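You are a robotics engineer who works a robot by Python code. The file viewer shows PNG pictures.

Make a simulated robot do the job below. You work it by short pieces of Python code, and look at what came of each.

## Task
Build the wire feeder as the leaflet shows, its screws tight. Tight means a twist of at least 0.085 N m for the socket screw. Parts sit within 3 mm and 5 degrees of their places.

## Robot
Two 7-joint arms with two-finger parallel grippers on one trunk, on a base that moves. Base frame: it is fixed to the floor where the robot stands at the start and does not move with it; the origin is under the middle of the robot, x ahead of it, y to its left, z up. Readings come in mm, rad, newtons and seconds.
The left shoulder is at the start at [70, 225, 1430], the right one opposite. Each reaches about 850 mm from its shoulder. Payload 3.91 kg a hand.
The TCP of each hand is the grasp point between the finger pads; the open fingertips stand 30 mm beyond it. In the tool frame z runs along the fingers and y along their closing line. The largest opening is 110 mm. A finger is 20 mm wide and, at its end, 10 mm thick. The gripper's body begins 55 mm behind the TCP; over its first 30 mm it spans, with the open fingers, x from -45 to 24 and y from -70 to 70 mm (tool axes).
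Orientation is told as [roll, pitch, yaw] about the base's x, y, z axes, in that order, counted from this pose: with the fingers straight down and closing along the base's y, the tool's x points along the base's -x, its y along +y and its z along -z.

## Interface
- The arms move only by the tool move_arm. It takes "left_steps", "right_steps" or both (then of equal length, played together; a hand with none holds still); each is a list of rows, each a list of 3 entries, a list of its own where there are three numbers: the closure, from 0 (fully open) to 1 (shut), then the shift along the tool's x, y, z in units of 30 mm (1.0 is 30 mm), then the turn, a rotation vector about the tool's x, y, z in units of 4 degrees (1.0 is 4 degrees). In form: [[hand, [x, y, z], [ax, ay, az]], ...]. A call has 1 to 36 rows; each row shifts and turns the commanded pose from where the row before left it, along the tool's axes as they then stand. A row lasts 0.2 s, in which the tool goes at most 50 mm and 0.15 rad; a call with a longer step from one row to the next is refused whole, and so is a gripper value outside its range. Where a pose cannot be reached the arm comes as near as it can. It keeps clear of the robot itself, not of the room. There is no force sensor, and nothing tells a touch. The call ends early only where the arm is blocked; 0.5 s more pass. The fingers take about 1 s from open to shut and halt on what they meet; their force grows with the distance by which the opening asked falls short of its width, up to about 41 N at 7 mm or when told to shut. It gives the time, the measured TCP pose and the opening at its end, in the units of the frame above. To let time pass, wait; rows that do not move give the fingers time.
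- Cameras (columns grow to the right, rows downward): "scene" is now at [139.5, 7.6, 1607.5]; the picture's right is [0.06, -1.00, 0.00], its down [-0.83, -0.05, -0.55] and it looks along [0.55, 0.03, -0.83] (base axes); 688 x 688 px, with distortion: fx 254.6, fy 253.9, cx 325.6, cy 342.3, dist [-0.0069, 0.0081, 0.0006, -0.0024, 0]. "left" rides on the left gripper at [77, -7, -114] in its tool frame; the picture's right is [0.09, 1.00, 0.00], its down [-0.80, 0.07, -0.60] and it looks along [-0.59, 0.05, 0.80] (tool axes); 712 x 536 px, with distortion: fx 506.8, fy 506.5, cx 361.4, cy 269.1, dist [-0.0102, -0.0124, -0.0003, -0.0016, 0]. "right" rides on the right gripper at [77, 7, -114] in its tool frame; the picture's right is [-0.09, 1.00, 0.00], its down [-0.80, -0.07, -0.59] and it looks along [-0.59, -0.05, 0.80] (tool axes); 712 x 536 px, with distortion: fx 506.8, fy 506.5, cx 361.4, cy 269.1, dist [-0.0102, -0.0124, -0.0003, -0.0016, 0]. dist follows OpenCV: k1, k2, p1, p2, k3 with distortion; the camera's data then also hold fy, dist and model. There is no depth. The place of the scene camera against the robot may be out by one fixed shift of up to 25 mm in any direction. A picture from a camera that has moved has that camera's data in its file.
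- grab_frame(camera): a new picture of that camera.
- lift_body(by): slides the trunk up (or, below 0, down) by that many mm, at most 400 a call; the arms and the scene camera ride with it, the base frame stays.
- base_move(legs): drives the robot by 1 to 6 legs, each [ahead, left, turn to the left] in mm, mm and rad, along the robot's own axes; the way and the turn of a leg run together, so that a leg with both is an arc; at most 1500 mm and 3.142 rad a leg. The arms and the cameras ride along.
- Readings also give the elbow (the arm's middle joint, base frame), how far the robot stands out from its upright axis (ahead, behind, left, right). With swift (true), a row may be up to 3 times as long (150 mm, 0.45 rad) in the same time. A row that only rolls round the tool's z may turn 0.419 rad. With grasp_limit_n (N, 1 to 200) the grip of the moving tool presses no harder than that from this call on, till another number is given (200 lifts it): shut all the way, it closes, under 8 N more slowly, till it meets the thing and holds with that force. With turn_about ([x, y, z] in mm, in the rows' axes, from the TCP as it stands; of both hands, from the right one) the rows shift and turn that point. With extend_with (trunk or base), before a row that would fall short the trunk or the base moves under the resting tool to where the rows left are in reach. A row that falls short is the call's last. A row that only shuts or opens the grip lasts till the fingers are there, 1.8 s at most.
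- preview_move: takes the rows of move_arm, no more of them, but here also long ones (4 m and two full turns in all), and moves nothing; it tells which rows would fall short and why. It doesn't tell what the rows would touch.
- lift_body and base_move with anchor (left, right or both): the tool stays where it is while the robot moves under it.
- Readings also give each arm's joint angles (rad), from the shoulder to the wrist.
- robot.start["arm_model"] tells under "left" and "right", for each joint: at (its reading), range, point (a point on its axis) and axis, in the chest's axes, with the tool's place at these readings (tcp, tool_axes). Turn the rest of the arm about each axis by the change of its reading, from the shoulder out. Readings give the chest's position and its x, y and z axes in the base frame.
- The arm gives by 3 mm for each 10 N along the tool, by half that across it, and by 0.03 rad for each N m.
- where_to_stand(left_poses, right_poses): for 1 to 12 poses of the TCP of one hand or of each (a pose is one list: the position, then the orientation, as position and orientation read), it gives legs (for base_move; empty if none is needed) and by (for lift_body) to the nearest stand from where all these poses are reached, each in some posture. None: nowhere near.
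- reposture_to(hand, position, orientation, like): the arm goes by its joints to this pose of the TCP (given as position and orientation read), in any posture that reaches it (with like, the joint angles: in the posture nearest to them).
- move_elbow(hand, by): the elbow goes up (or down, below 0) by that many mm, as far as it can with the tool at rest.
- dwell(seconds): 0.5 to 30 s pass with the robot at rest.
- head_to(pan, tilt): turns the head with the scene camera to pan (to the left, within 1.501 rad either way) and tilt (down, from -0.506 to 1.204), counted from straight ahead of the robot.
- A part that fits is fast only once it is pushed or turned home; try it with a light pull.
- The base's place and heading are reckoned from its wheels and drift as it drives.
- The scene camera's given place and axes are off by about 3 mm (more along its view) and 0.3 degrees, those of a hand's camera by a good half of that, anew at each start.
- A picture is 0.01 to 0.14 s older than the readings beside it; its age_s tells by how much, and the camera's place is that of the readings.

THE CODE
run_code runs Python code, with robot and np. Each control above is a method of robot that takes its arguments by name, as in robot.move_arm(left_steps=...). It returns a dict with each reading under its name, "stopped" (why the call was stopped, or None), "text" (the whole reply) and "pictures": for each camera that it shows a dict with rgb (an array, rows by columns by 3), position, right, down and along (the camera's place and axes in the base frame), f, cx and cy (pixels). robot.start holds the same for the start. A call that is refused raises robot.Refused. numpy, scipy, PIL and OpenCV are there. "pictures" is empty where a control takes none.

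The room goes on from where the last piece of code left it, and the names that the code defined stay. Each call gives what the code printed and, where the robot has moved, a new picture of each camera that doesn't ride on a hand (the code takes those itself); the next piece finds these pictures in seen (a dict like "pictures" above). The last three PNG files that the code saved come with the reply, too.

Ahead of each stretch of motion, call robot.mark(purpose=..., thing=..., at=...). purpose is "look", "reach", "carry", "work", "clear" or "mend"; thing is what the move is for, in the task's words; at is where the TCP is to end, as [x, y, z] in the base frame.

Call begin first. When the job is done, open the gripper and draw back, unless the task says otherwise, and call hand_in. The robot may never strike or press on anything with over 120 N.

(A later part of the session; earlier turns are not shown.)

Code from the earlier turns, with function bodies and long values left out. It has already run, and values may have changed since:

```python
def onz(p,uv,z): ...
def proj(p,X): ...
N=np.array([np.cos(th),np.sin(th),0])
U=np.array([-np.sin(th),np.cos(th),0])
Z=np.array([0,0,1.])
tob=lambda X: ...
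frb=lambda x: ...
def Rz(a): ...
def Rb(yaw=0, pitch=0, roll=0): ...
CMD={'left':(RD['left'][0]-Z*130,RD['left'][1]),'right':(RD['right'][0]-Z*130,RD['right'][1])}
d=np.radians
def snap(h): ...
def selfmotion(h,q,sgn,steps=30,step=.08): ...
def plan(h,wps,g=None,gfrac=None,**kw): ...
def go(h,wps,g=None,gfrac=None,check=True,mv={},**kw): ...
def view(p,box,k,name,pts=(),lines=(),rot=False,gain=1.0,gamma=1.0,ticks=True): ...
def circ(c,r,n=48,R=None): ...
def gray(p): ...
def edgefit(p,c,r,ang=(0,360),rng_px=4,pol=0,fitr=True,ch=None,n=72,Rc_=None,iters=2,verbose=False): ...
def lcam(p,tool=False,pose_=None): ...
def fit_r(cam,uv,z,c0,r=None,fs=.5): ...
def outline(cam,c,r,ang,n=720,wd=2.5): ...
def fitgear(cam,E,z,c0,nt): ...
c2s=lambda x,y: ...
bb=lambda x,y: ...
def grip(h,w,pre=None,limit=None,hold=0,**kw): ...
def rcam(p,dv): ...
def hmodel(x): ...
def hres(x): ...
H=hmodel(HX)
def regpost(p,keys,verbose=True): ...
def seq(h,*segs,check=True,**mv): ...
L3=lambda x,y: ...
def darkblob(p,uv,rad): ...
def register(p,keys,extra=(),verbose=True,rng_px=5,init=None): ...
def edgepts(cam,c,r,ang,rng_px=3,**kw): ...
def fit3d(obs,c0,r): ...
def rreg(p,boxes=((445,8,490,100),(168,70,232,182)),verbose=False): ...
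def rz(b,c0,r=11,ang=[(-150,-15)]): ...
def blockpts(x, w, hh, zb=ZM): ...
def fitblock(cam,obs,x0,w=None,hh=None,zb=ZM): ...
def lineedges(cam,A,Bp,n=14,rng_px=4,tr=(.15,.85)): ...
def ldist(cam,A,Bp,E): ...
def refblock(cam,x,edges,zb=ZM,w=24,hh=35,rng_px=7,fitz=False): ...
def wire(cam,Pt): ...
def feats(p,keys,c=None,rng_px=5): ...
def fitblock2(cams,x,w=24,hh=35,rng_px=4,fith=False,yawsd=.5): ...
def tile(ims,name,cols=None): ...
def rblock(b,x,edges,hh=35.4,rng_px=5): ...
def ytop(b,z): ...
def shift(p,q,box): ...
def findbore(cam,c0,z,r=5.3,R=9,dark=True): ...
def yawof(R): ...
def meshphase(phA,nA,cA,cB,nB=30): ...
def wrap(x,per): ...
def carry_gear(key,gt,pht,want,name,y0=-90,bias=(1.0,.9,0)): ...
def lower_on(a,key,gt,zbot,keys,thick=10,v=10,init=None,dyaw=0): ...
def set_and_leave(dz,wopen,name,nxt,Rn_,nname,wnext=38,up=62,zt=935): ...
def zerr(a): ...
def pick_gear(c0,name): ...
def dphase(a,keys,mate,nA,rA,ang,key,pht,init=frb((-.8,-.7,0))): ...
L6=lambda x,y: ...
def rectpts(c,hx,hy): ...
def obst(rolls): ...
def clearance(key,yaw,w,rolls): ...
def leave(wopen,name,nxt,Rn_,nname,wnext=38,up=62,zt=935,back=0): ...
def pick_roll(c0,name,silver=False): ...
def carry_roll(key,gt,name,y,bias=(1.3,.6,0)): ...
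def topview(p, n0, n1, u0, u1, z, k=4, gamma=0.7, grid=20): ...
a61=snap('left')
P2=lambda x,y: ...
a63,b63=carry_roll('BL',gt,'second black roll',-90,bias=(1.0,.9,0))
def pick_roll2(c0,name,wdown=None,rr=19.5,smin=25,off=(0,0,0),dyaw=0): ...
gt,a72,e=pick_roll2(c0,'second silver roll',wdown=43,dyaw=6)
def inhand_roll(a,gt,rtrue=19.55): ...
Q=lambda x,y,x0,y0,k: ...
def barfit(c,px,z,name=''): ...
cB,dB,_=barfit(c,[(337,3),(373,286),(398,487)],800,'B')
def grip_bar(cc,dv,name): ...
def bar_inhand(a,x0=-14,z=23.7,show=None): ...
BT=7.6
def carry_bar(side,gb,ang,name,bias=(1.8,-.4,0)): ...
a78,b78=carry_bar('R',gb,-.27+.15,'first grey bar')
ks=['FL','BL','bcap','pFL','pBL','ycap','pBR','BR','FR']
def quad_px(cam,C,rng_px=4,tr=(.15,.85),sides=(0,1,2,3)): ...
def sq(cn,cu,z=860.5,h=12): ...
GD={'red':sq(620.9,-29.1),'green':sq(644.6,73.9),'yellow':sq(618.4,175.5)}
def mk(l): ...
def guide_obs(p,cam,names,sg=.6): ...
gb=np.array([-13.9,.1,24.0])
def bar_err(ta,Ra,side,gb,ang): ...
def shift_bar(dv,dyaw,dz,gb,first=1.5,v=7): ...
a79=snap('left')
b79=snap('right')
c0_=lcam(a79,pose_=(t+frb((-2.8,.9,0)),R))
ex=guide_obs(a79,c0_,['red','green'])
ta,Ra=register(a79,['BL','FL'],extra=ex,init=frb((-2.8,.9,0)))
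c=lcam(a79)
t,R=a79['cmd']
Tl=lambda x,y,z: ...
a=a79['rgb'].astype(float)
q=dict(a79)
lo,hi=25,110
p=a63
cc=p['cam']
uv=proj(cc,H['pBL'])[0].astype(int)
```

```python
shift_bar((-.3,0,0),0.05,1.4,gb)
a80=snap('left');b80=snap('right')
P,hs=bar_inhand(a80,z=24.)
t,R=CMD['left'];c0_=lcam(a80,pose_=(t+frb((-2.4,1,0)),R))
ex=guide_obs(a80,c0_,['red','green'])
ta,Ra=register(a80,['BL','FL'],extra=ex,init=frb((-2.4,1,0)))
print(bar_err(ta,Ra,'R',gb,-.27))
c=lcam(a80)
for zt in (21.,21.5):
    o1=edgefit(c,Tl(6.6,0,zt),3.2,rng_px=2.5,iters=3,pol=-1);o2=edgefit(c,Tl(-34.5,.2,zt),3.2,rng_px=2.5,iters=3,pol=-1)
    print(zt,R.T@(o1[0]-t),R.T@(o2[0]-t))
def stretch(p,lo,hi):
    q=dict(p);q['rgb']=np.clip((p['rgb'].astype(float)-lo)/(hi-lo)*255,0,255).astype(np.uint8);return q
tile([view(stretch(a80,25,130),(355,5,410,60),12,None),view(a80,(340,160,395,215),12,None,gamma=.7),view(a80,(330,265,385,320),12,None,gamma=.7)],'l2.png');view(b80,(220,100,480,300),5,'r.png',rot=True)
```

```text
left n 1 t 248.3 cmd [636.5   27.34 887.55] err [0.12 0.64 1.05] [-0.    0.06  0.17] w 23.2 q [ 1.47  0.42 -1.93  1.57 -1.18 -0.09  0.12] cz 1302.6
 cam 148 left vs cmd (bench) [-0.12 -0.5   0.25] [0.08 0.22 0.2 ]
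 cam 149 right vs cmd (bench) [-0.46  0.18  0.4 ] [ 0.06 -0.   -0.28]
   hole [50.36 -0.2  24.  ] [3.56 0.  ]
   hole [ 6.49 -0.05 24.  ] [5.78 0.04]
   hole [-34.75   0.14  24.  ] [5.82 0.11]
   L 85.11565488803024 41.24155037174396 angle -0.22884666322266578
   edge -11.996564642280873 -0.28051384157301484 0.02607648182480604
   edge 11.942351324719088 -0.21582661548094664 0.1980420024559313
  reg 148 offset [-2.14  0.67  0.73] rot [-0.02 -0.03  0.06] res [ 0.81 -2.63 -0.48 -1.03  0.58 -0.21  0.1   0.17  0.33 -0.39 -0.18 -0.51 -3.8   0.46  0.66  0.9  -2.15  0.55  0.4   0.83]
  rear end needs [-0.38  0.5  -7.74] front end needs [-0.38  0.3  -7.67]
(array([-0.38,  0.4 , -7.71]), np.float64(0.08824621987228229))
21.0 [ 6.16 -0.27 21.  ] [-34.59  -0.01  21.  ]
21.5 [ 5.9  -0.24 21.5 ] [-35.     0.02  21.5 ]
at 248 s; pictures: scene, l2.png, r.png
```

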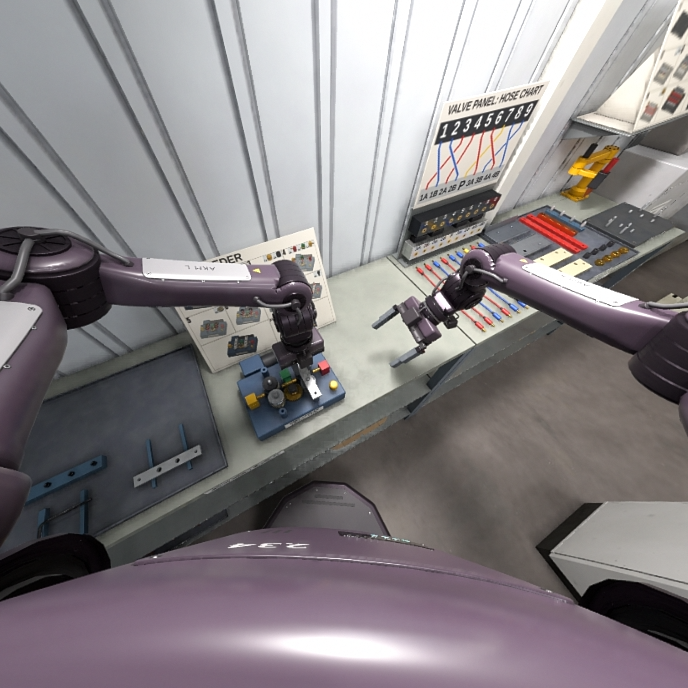

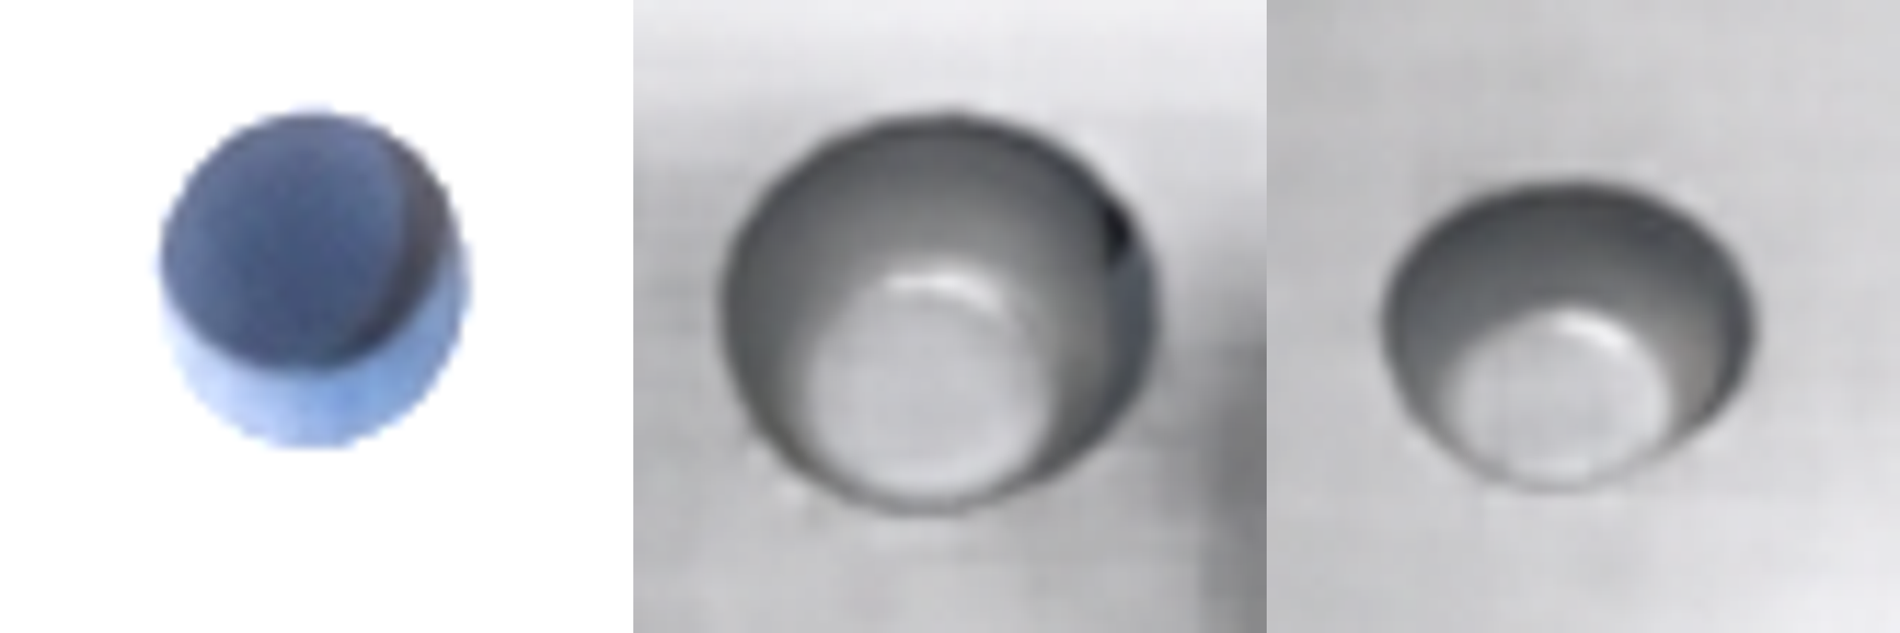

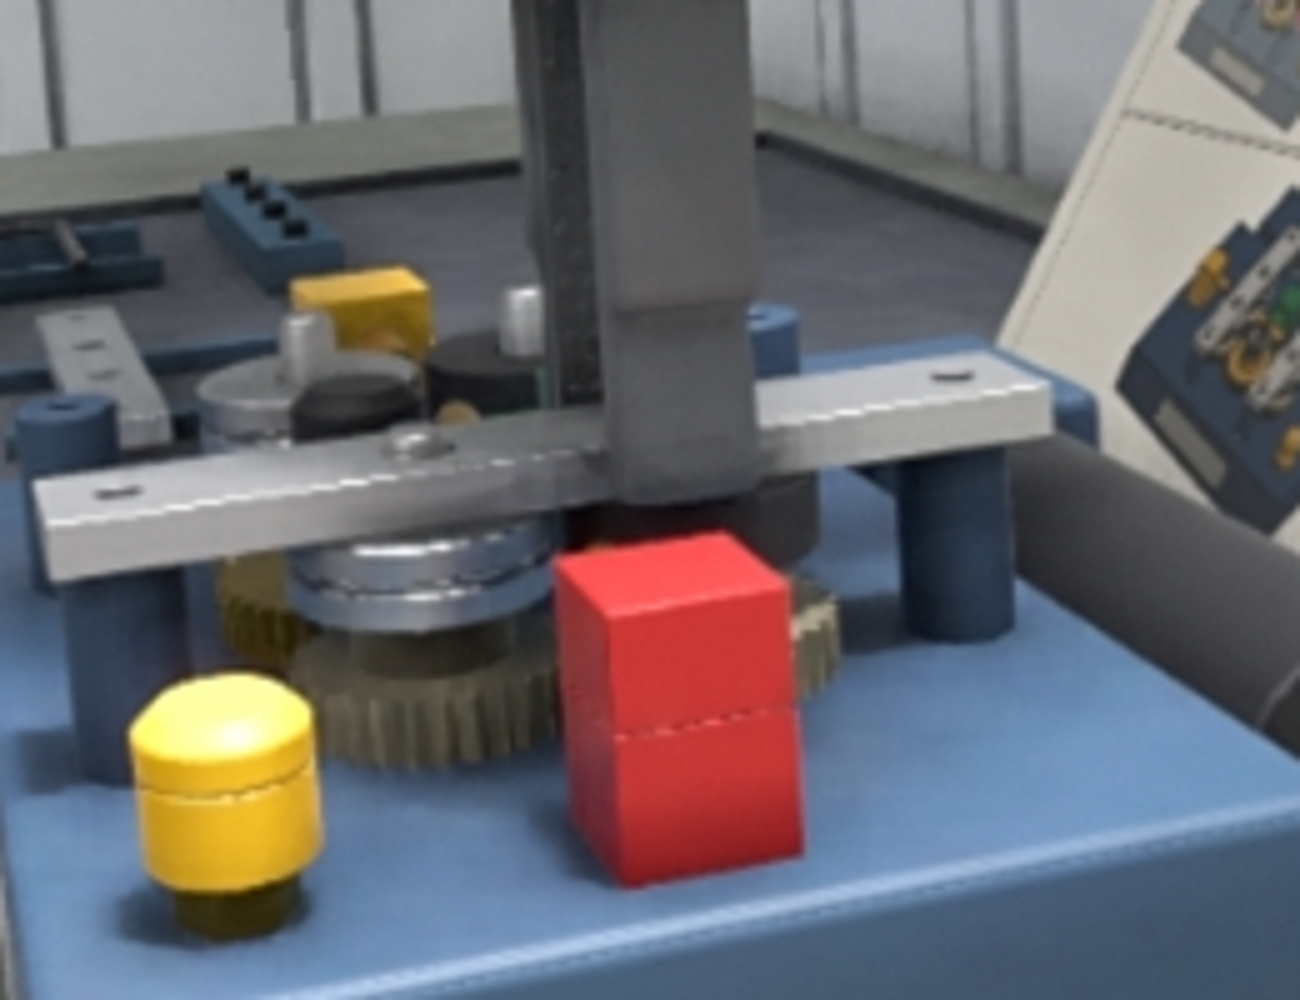

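```python
shift_bar((0,.4,0),0.0,0.0,gb)
Rn=Rb(d(-89.3));nxt=cB+dB*14;nxt[2]=852
a81=leave(31,'first grey bar',nxt,Rn,'second grey bar',wnext=36,up=55)
a82=snap('left');b82=snap('right')
tile([view(stretch(a81,25,130),(355,5,410,60),12,None),view(a81,(340,160,395,215),12,None,gamma=.7),view(a81,(330,265,385,320),12,None,gamma=.7)],'l2.png')
view(a82,(0,0,712,400),2,'l.png',gamma=1);view(b82,(220,100,480,260),5,'r.png',rot=True)
```

```text
left n 1 t 248.6 cmd [636.5   27.74 887.55] err [0.03 0.21 1.05] [-0.    0.06  0.17] w 23.2 q [ 1.47  0.42 -1.93  1.57 -1.18 -0.09  0.12] cz 1302.5
left n 1 t 249.6 cmd [636.5   27.74 887.55] err [1.99 0.35 0.45] [0.11 0.17 0.17] w 31.3 q [ 1.47  0.42 -1.93  1.57 -1.18 -0.09  0.12] cz 1302.5
 cam 150 left vs cmd (bench) [ 0.3  -1.5   1.75] [0.22 0.23 0.14]
left n 18 t 254.4 cmd [580.52 420.44 852.  ] err [-0.67 -1.83 -1.6 ] [ 0.23  0.   -0.37] w 36.4 q [ 1.19  1.75 -2.04  2.16 -0.8  -0.37  0.79] cz 1300.1
 cam 151 left vs cmd (bench) [ 0.56 -2.22  0.1 ] [ 0.12  0.03 -0.31]
 cam 152 right vs cmd (bench) [-0.18  0.28  0.2 ] [ 0.05  0.17 -0.27]
at 254 s; pictures: scene, l2.png, l.png, r.png
```

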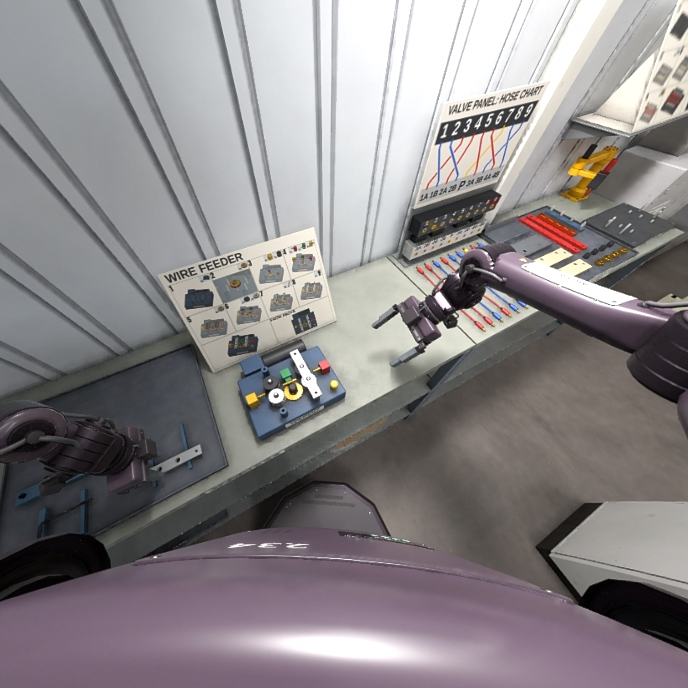

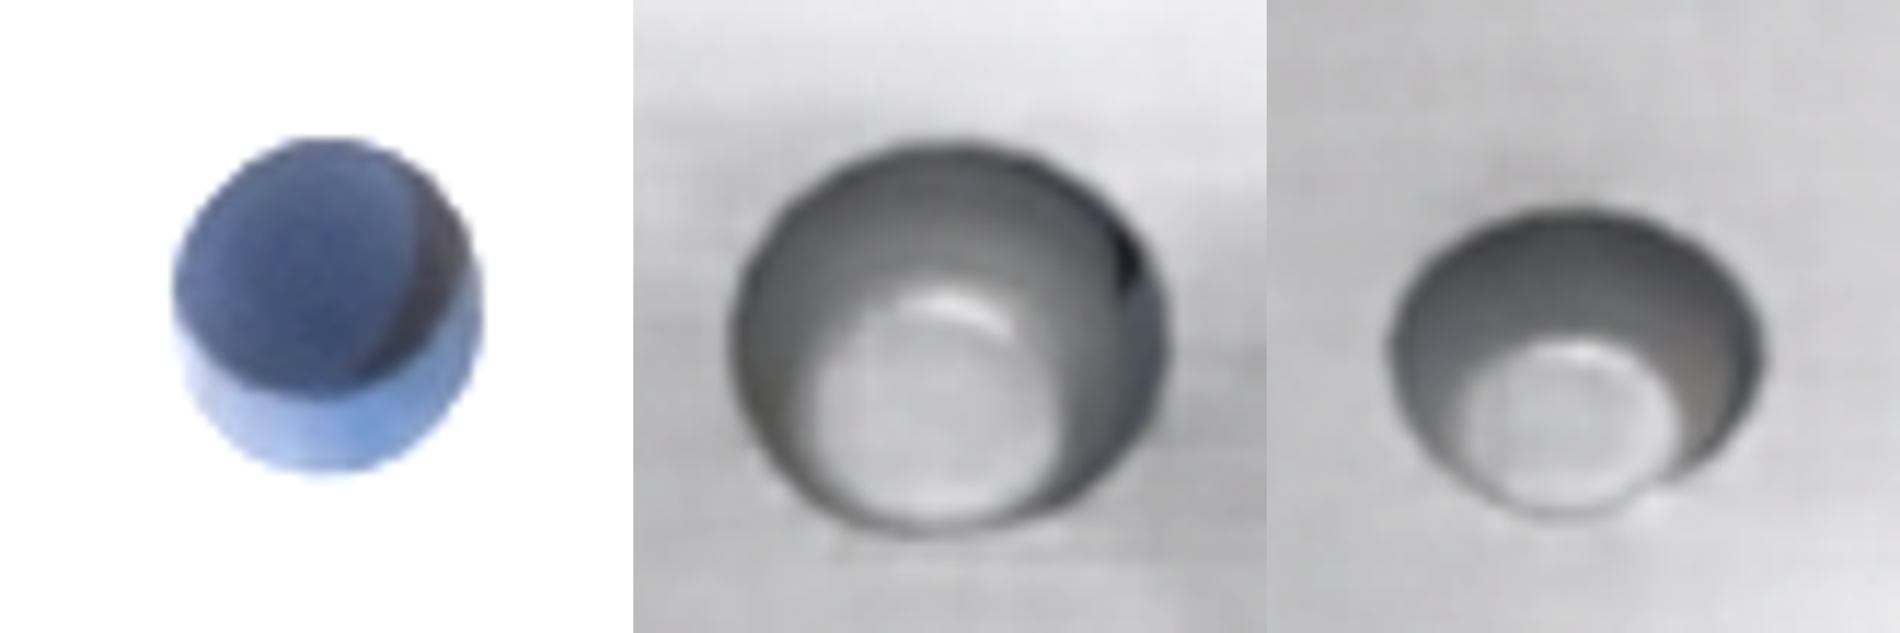

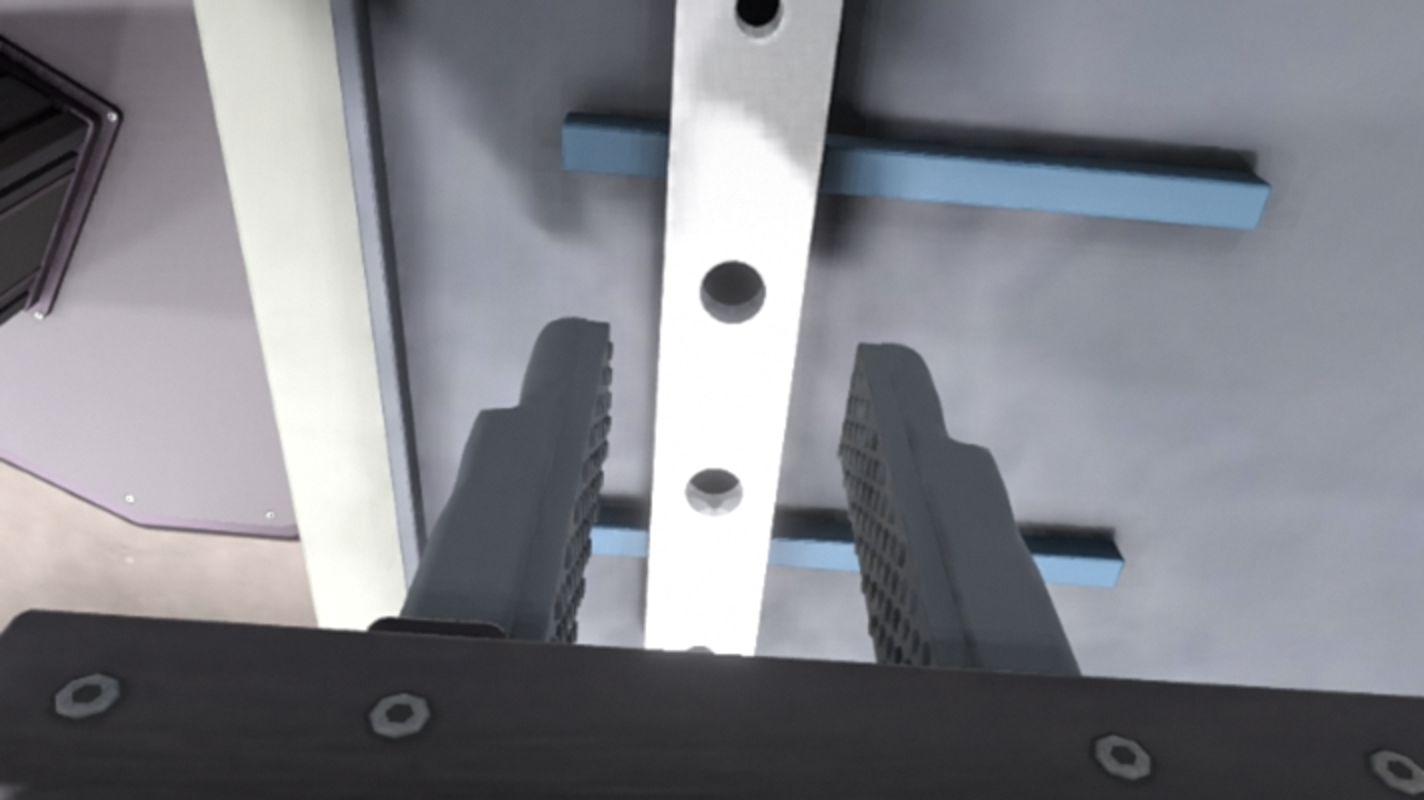

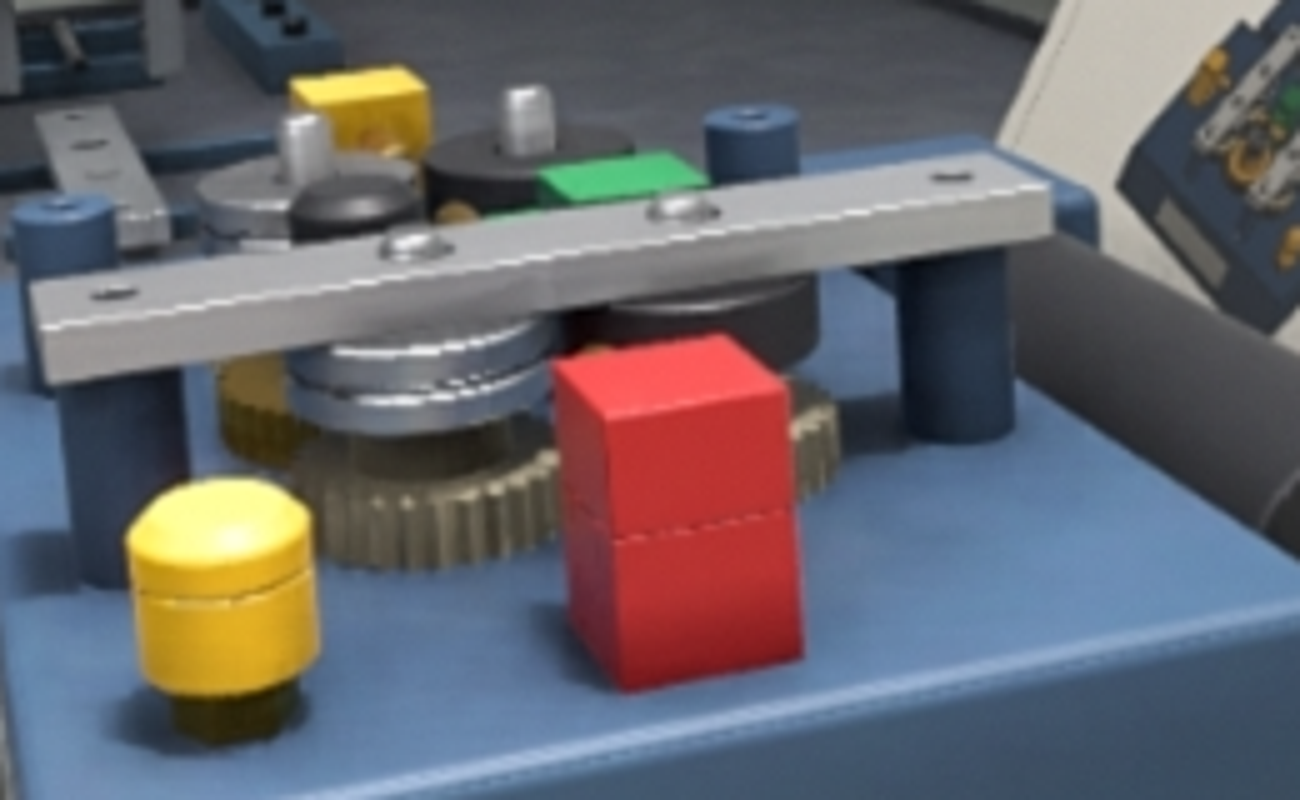

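```python
c=lcam(a82)
hs=[edgefit(c,onz(c,P2(*uv),800.5),5.5,rng_px=3,pol=1) for uv in ((733,292),(714,492))]
h0=edgefit(c,onz(c,P2(760,14),800.5),3.5,rng_px=2.5,pol=1,ang=(170,370),fitr=False)
for h in hs+[h0]: print(tob(h[0]),h[1:3])
print(np.linalg.norm(hs[0][0]-hs[1][0]),np.linalg.norm(h0[0]-hs[1][0]),zerr(a82))
dv=h0[0]-hs[1][0];dv/=np.linalg.norm(dv);print(np.degrees(np.arctan2(dv@U,dv@N)))
```

```text
[580.43 428.42 800.5 ] (np.float64(5.587689233523659), 0.041375885656403266)
[581.09 387.28 800.5 ] (np.float64(5.515363570438132), 0.03983216787712651)
[579.7 471.9 800.5] (3.5, 0.034536493068461516)
41.14585893100103 84.63660085305933 -0.9
90.93984956399417
at 254 s; pictures: none, as the robot has not moved
```

```python
cB2=(hs[0][0]+hs[1][0])/2;cB2[2]=800.3
a83=grip_bar(cB2,dv,'second grey bar')
P,hs=bar_inhand(a83,x0=-14.5,z=23.8,show='l.png')
```

```text
left n 6 t 256.4 cmd [580.51 422.85 824.  ] err [-0.3   0.01 -1.1 ] [-0.06  0.11  0.14] w 23.2 q [ 1.15  1.68 -2.08  2.09 -0.69 -0.37  0.78] cz 1300.1
 cam 153 left vs cmd (bench) [ 0.56 -0.79 -0.4 ] [-0.07  0.07  0.03]
   hole [49.66  0.07 23.8 ] [2.76 0.14]
   hole [ 4.73  0.08 23.8 ] [5.65 0.03]
   hole [-36.56  -0.2   23.8 ] [5.53 0.04]
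   L 86.22040058546588 41.291188972948696 angle 0.18014190379679226
   edge -12.115036892292977 0.4027203943900742 0.03435292354312126
   edge 12.198345974759157 0.3173088929585257 0.032835322405995515
at 256 s; pictures: scene, l.png
```

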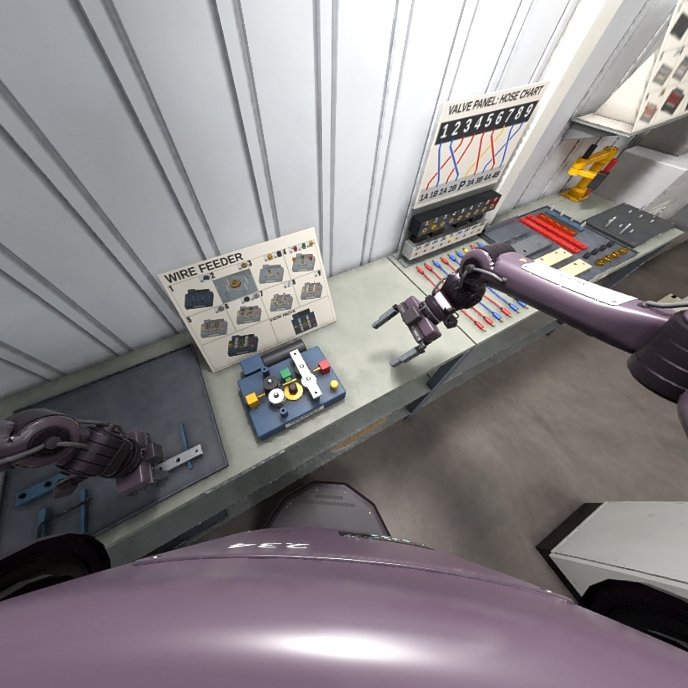

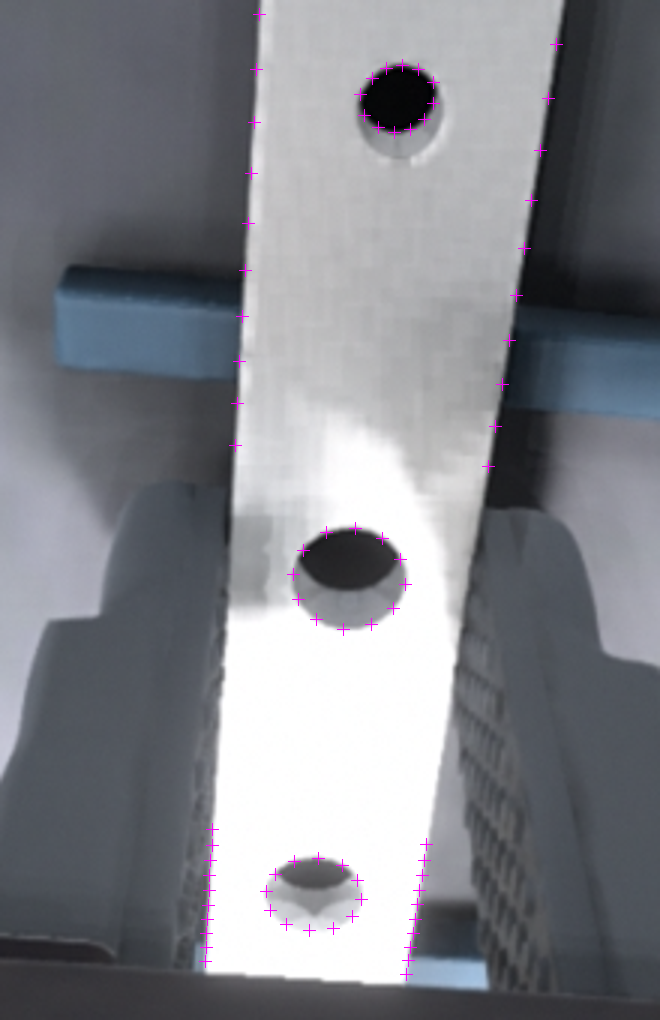

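```python
gb=np.array([-15.6,-.06,23.4])
a84,b84=carry_bar('L',gb,.36-.05,'second grey bar',bias=(2.4,-.6,0))
P,hs=bar_inhand(a84,x0=-15.6,z=23.4)
t,R=CMD['left'];ks=['FL','BL','bcap','pFL','pBL','pBR','BR','FR']
view(a84,(0,0,712,400),2,'l.png',pts=[proj(lcam(a84,pose_=(t+frb((-2.4,.6,0)),R)),H[k])[0] for k in ks]);view(b84,(220,100,480,300),5,'r.png',rot=True)
```

```text
left n 21 t 261.5 cmd [637.22 118.17 901.5 ] err [ 0.87  0.52 -0.4 ] [0.   0.   0.07] w 23.2 q [ 1.41  0.75 -1.82  1.85 -1.25 -0.22  0.06] cz 1300.7
 cam 154 left vs cmd (bench) [-1.21 -0.26 -0.4 ] [-0.06  0.12  0.14]
 cam 155 right vs cmd (bench) [-1.34 -0.96 -2.2 ] [ 0.18  0.13 -0.3 ]
   hole [48.79  0.31 23.4 ] [3.56 0.  ]
   hole [ 4.95  0.08 23.4 ] [5.67 0.04]
   hole [-36.3   -0.14  23.4 ] [5.63 0.05]
   L 85.09698551453889 41.25253735802882 angle 0.30711392091868717
   edge -11.990304036480508 0.2803759408357598 0.030270758163685078
   edge 12.056914646291037 0.27243231263781315 0.20380576477189247
at 262 s; pictures: scene, l.png, r.png
```

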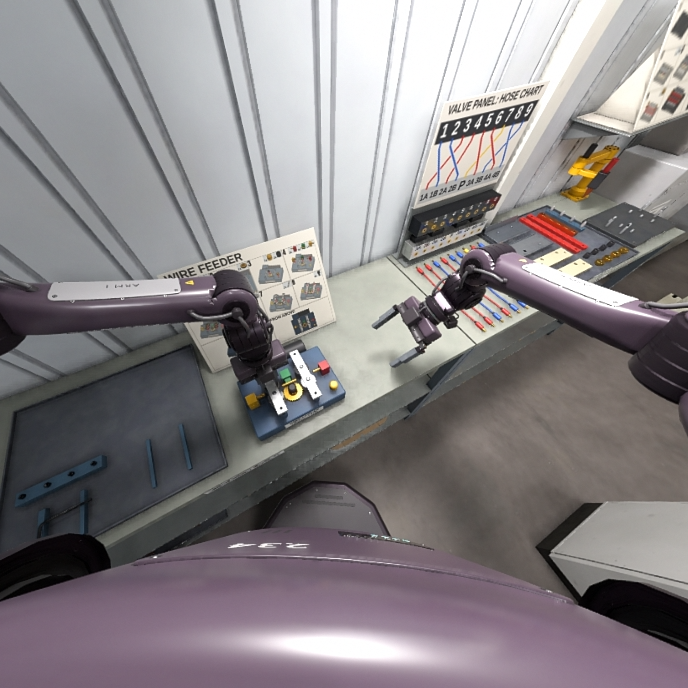

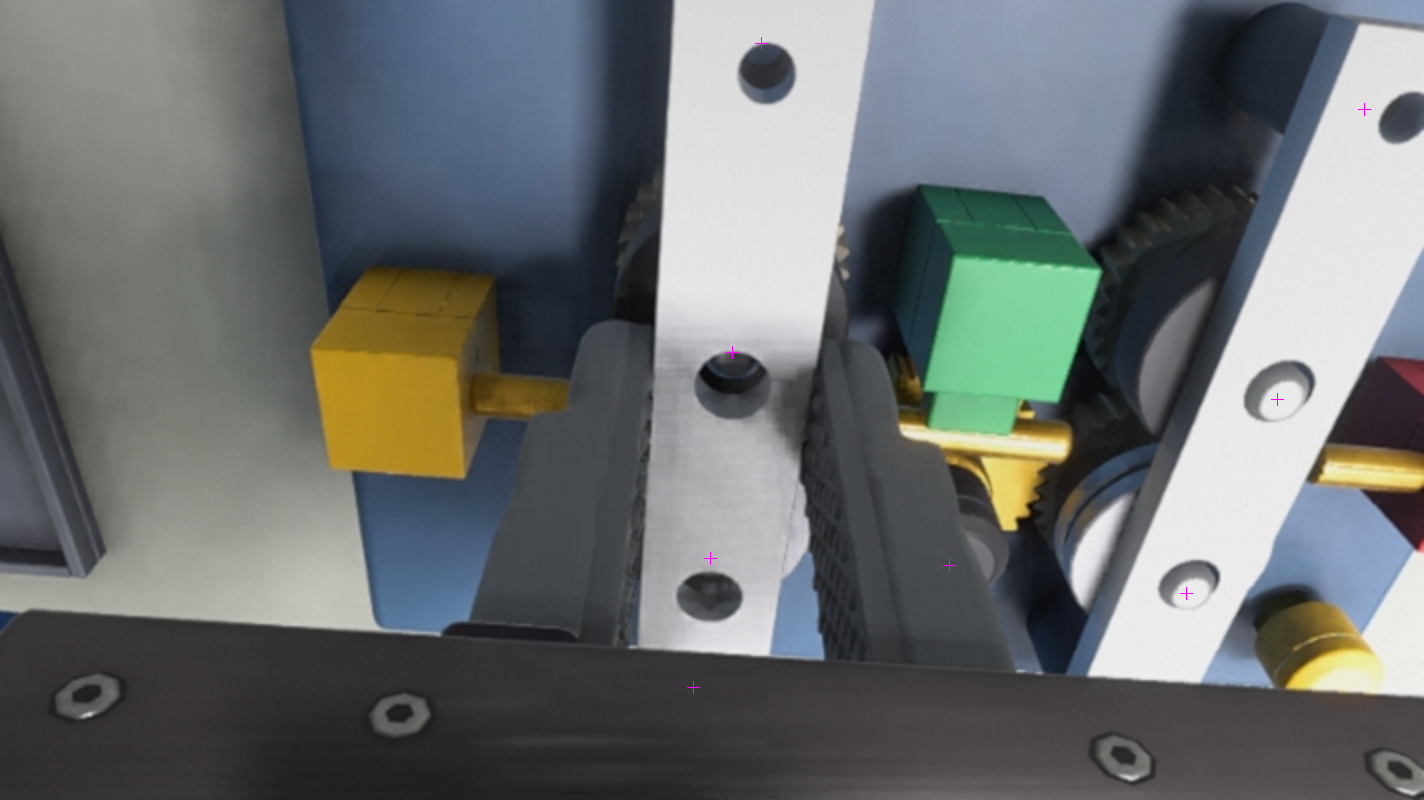

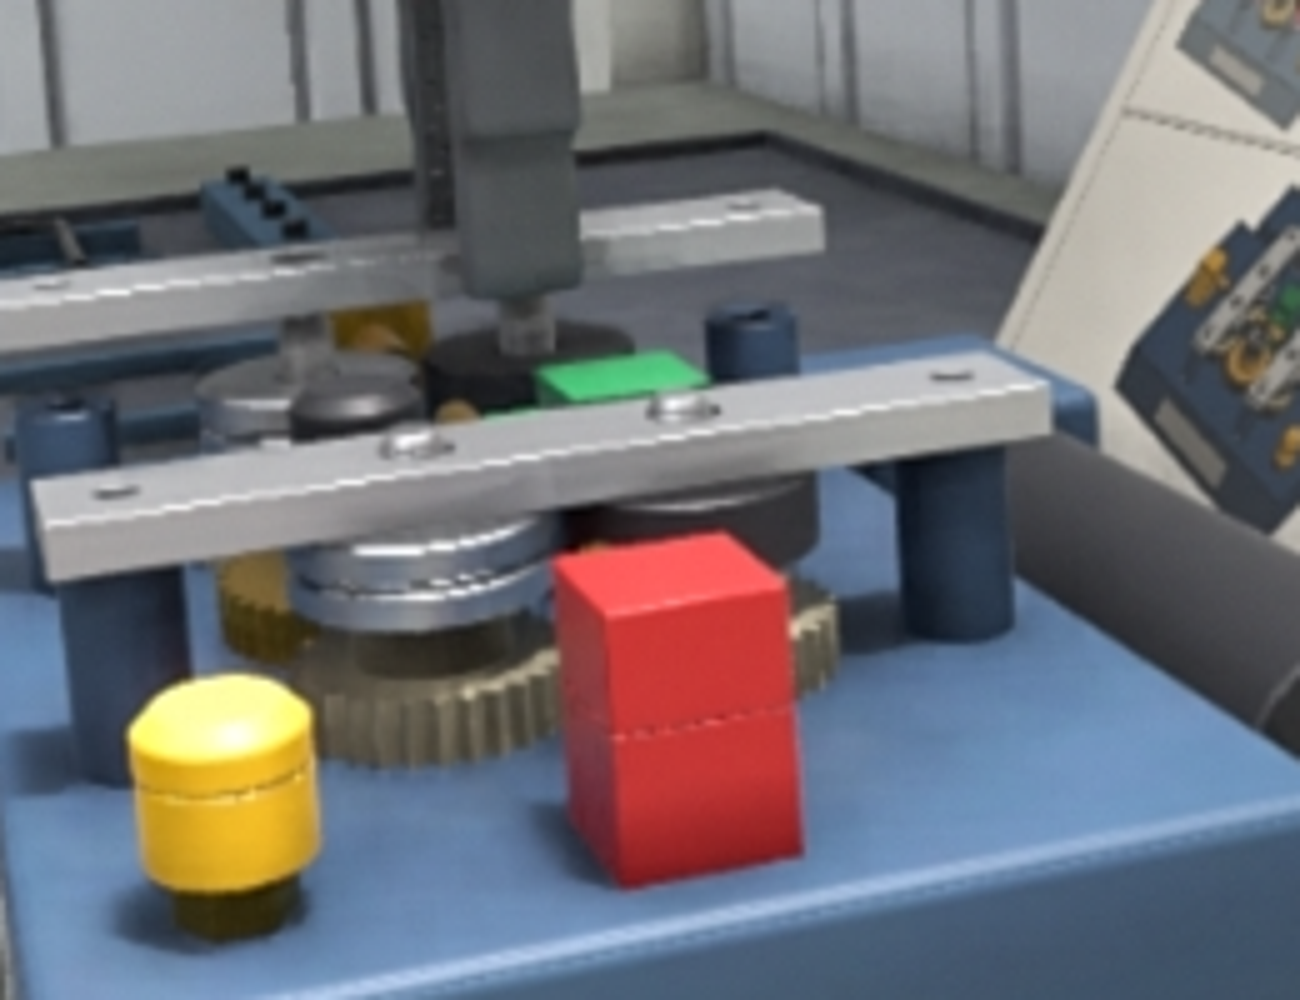

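```python
c0_=lcam(a84,pose_=(t+frb((-2.4,.6,0)),R))
ex=guide_obs(a84,c0_,['yellow','green'])
ta,Ra=register(a84,['BR','FR'],extra=ex,init=frb((-2.4,.6,0)))
gb=np.array([-15.5,-.02,23.2])
print(bar_err(ta,Ra,'L',gb,.29))
cc=a84['cam']
view(a84,(330,0,410,220),8,'l2.png',gamma=.6,lines=[proj(cc,circ(H['BL'],3.2)),proj(cc,circ(H['BL']-Z*1.5,4.75)),proj(cc,circ(H['pBL'],3.6))])
```

```text
reg 154 offset [-2.77  1.1  -0.73] rot [-0.16  0.02 -0.12] res [ 0.58 -1.22  0.22  0.22  0.08 -0.13 -0.05 -0.16  0.57 -1.52 -0.28 -0.06  0.51  0.41 -0.3  -0.17 -0.62  0.85 -0.63  2.68]
  rear end needs [  0.28  -0.32 -20.98] front end needs [  0.28  -0.54 -21.03]
(array([  0.28,  -0.43, -21.01]), np.float64(0.09557958731456116))
at 262 s; pictures: l2.png
```

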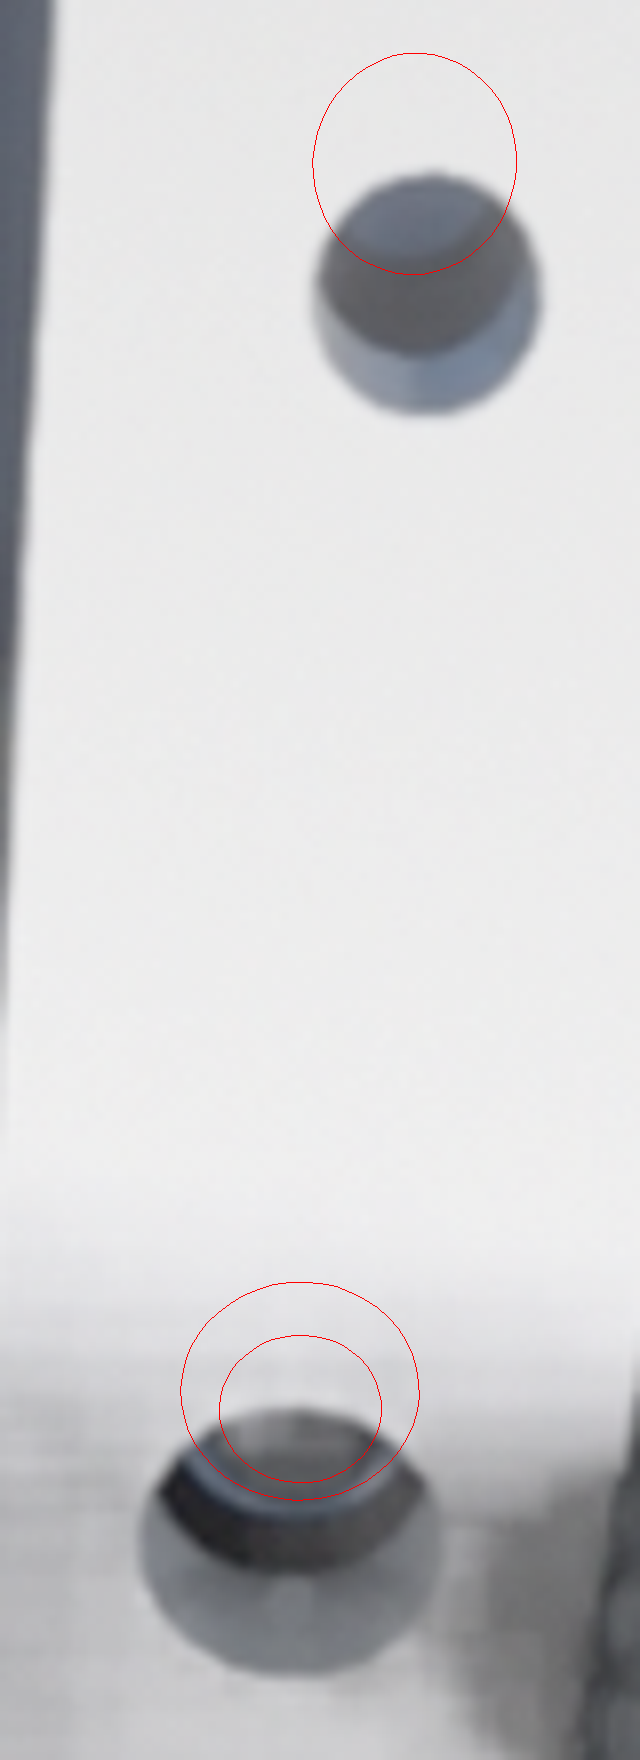

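```python
shift_bar((-.2,-.15,0),.1,21.0-BT+.1,gb,v=6)
a85=snap('left');b85=snap('right')
P,hs=bar_inhand(a85,x0=-15.6,z=23.2)
t,R=CMD['left'];c0_=lcam(a85,pose_=(t+frb((-2.4,1,0)),R))
ex=guide_obs(a85,c0_,['yellow','green'])
ta,Ra=register(a85,['BR','FR'],extra=ex,init=frb((-2.4,1,0)))
print(bar_err(ta,Ra,'L',gb,.29))
c=lcam(a85)
for zt in (20.4,):
    o1=edgefit(c,Tl(5,0,zt),3.2,rng_px=2.5,iters=3,pol=-1);o2=edgefit(c,Tl(-36,.0,zt),3.2,rng_px=2.5,iters=3,pol=-1)
    print(zt,R.T@(o1[0]-t),R.T@(o2[0]-t))
tile([view(stretch(a85,15,130),(355,10,410,65),12,None),view(a85,(340,165,395,220),12,None,gamma=.7),view(a85,(328,270,383,325),12,None,gamma=.7)],'l2.png');view(b85,(220,100,500,300),5,'r.png',rot=True)
```

```text
left n 4 t 262.7 cmd [637.02 118.05 888.  ] err [ 0.37  0.82 -0.5 ] [-0.    0.11  0.03] w 23.2 q [ 1.38  0.74 -1.83  1.82 -1.22 -0.23  0.04] cz 1300.7
 cam 156 left vs cmd (bench) [ 0.83  0.24 -0.1 ] [-0.1   0.17  0.02]
 cam 157 right vs cmd (bench) [-1.56 -1.25 -2.3 ] [ 0.2   0.11 -0.31]
   hole [48.84  0.29 23.2 ] [3.55 0.  ]
   hole [ 5.02  0.1  23.2 ] [5.73 0.04]
   hole [-36.27  -0.11  23.2 ] [5.73 0.05]
   L 85.10870106924466 41.28404583979877 angle 0.2740843718853327
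   edge -11.988533120273805 0.2833833951413283 0.024740933006603436
   edge 11.99900810389792 0.3131640283807031 0.2906769513918833
  reg 156 offset [-2.03  1.51  0.51] rot [-0.16  0.05 -0.12] res [ 0.44 -1.28  0.25  0.72 -0.24  0.19  0.41 -0.3   0.67 -1.37 -0.54  0.    0.86 -0.44 -0.27  0.36 -0.53  0.34 -1.23  4.17]
  rear end needs [-0.24 -0.68 -8.7 ] front end needs [-0.25 -0.69 -8.82]
(array([-0.24, -0.69, -8.76]), np.float64(0.004645360647630928))
20.4 [ 4.99  0.91 20.4 ] [-35.59   0.49  20.4 ]
at 263 s; pictures: scene, l2.png, r.png
```

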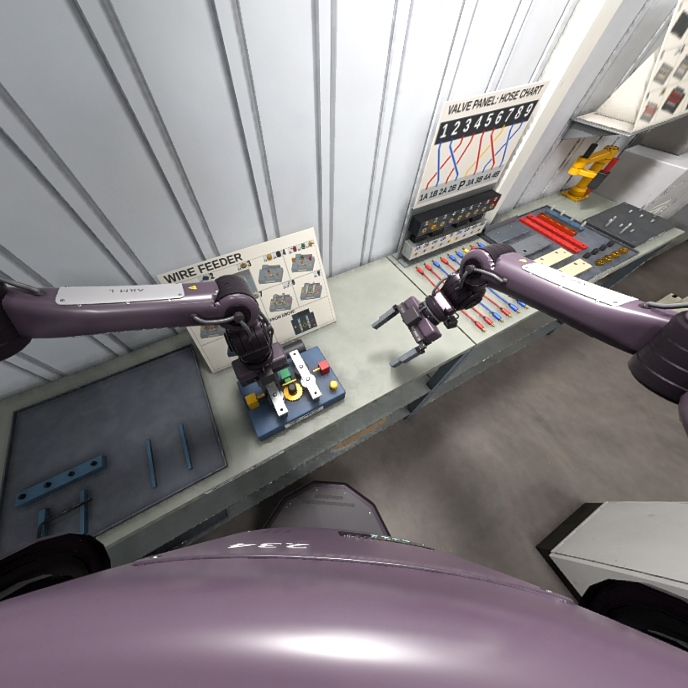

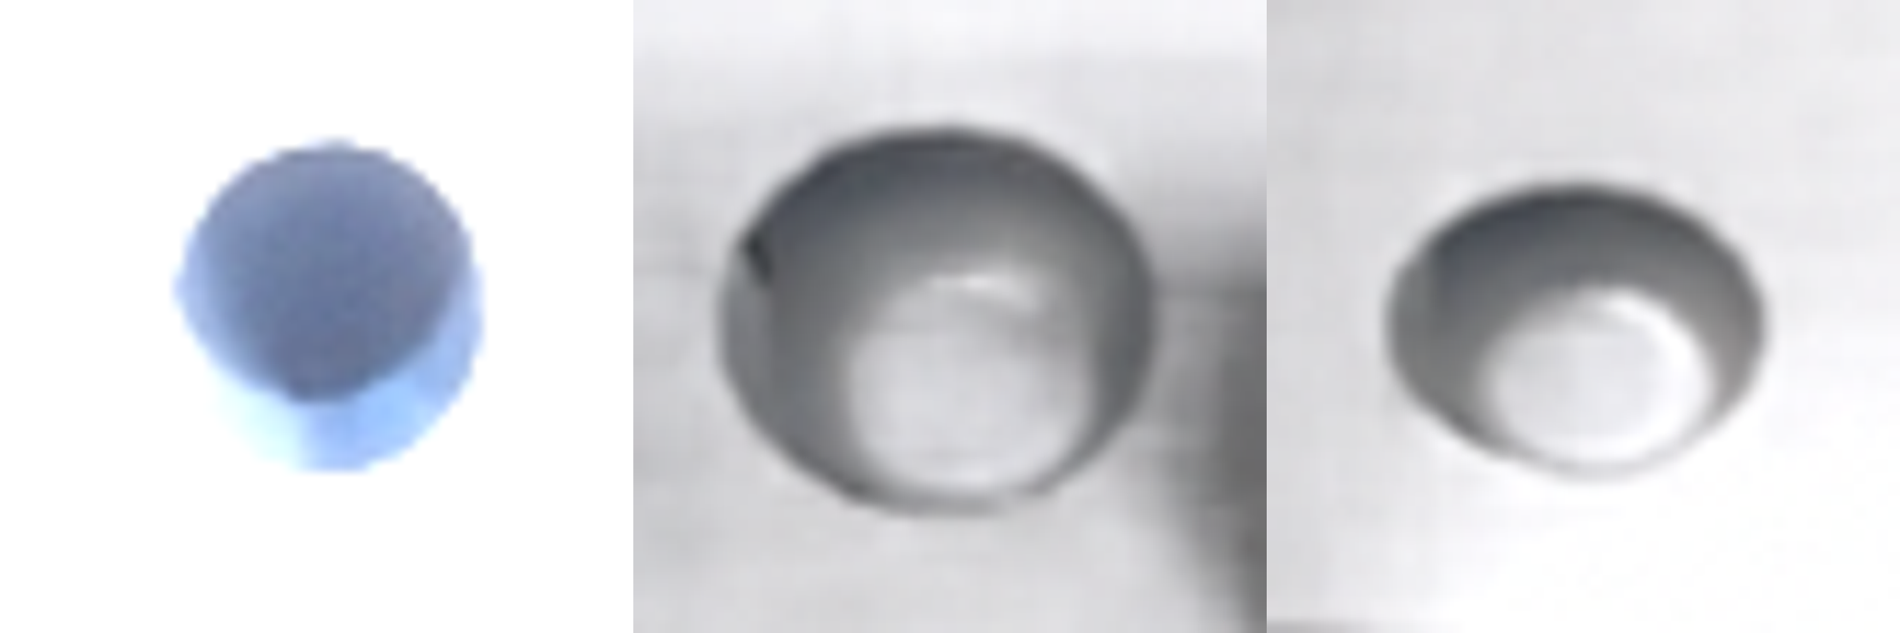

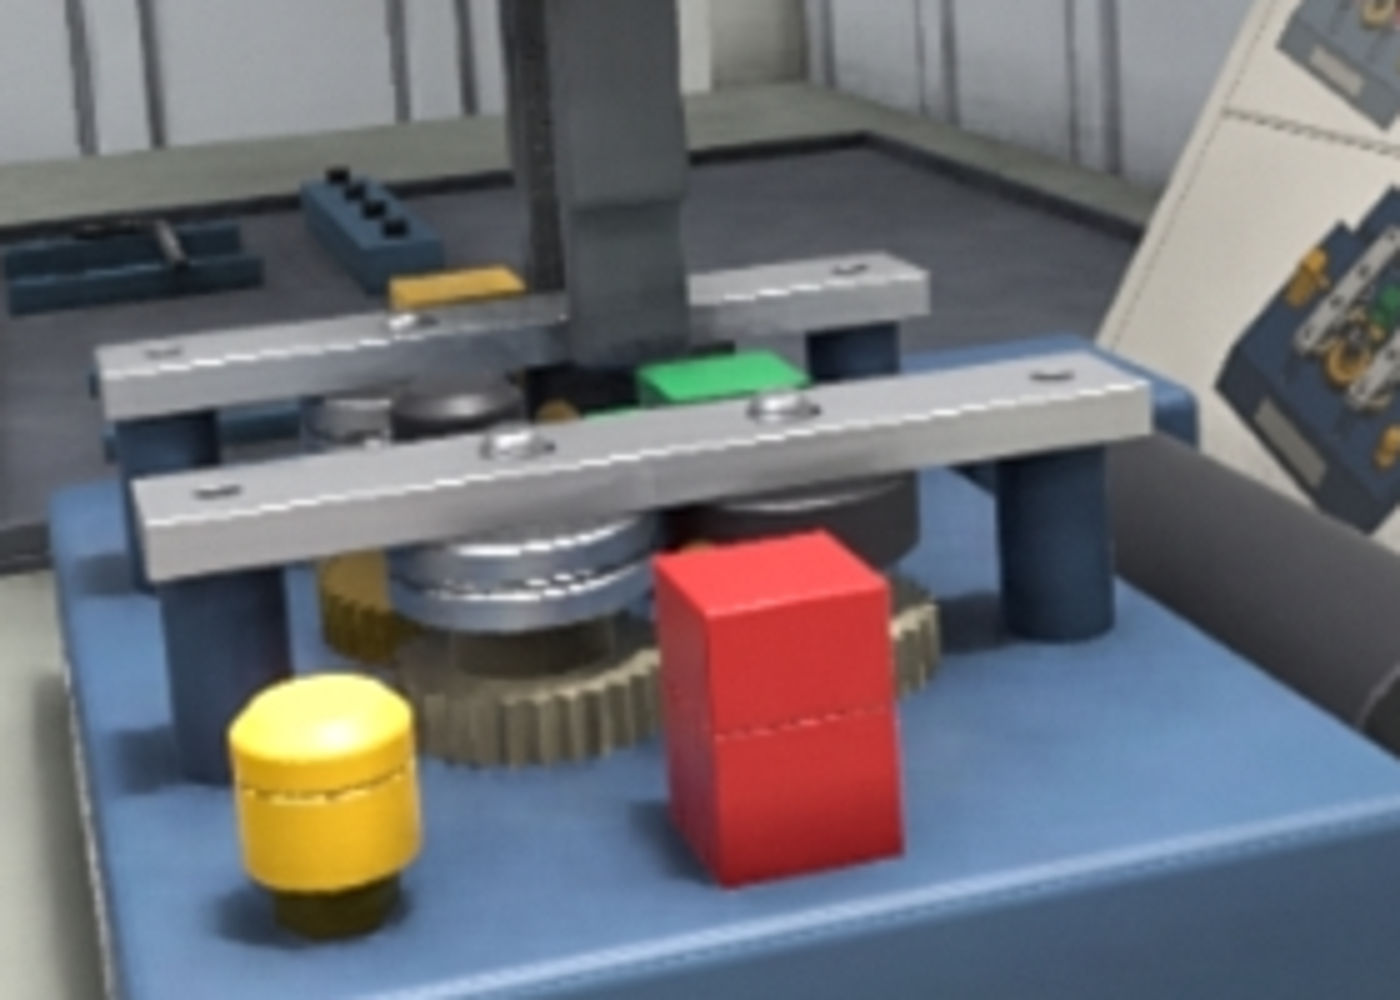

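```python
shift_bar((-.2,-.55,0),-.08,1.1,gb)
a86=snap('left');b86=snap('right')
t,R=CMD['left'];c0_=lcam(a86,pose_=(t+frb((-2.1,1.3,0)),R))
ex=guide_obs(a86,c0_,['yellow','green'])
ta,Ra=register(a86,['BR','FR'],extra=ex,init=frb((-2.1,1.3,0)))
print(bar_err(ta,Ra,'L',gb,.29))
c=lcam(a86)
for zt in (20.4,):
    o1=edgefit(c,Tl(5,0,zt),3.2,rng_px=2.5,iters=3,pol=-1);o2=edgefit(c,Tl(-36,.0,zt),3.2,rng_px=2.5,iters=3,pol=-1)
    print(zt,R.T@(o1[0]-t),R.T@(o2[0]-t))
tile([view(stretch(a86,15,130),(355,10,410,65),12,None),view(a86,(340,165,395,220),12,None,gamma=.7),view(a86,(328,270,383,325),12,None,gamma=.7)],'l2.png')
# the screws, from pictures already taken
view(a72,(410,60,660,210),7,'s1.png',gamma=.6);view(a61,(580,190,712,350),7,'s2.png',gamma=.6)
```

```text
left n 1 t 263.1 cmd [636.82 117.48 886.9 ] err [0.47 1.36 0.2 ] [0.11 0.   0.11] w 23.2 q [ 1.38  0.74 -1.83  1.82 -1.22 -0.23  0.04] cz 1300.7
 cam 158 left vs cmd (bench) [-0.6   1.64  1.  ] [0.03 0.04 0.12]
 cam 159 right vs cmd (bench) [-1.44 -0.99 -2.1 ] [ 0.19  0.11 -0.3 ]
  reg 158 offset [-1.88  2.05  1.04] rot [-0.15  0.04 -0.07] res [ 0.47 -1.62  0.29  0.58 -0.26  0.05  0.59  0.11  0.28 -2.17 -0.31 -0.12  0.69 -0.24 -0.12 -0.04 -0.74  0.78 -1.18  3.58]
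  rear end needs [-0.2  -0.64 -8.14] front end needs [-0.21 -0.71 -8.23]
(array([-0.2 , -0.67, -8.19]), np.float64(0.0277653020513621))
20.4 [ 4.75  0.95 20.4 ] [-36.09   0.62  20.4 ]
at 263 s; pictures: scene, l2.png, s1.png, s2.png
```

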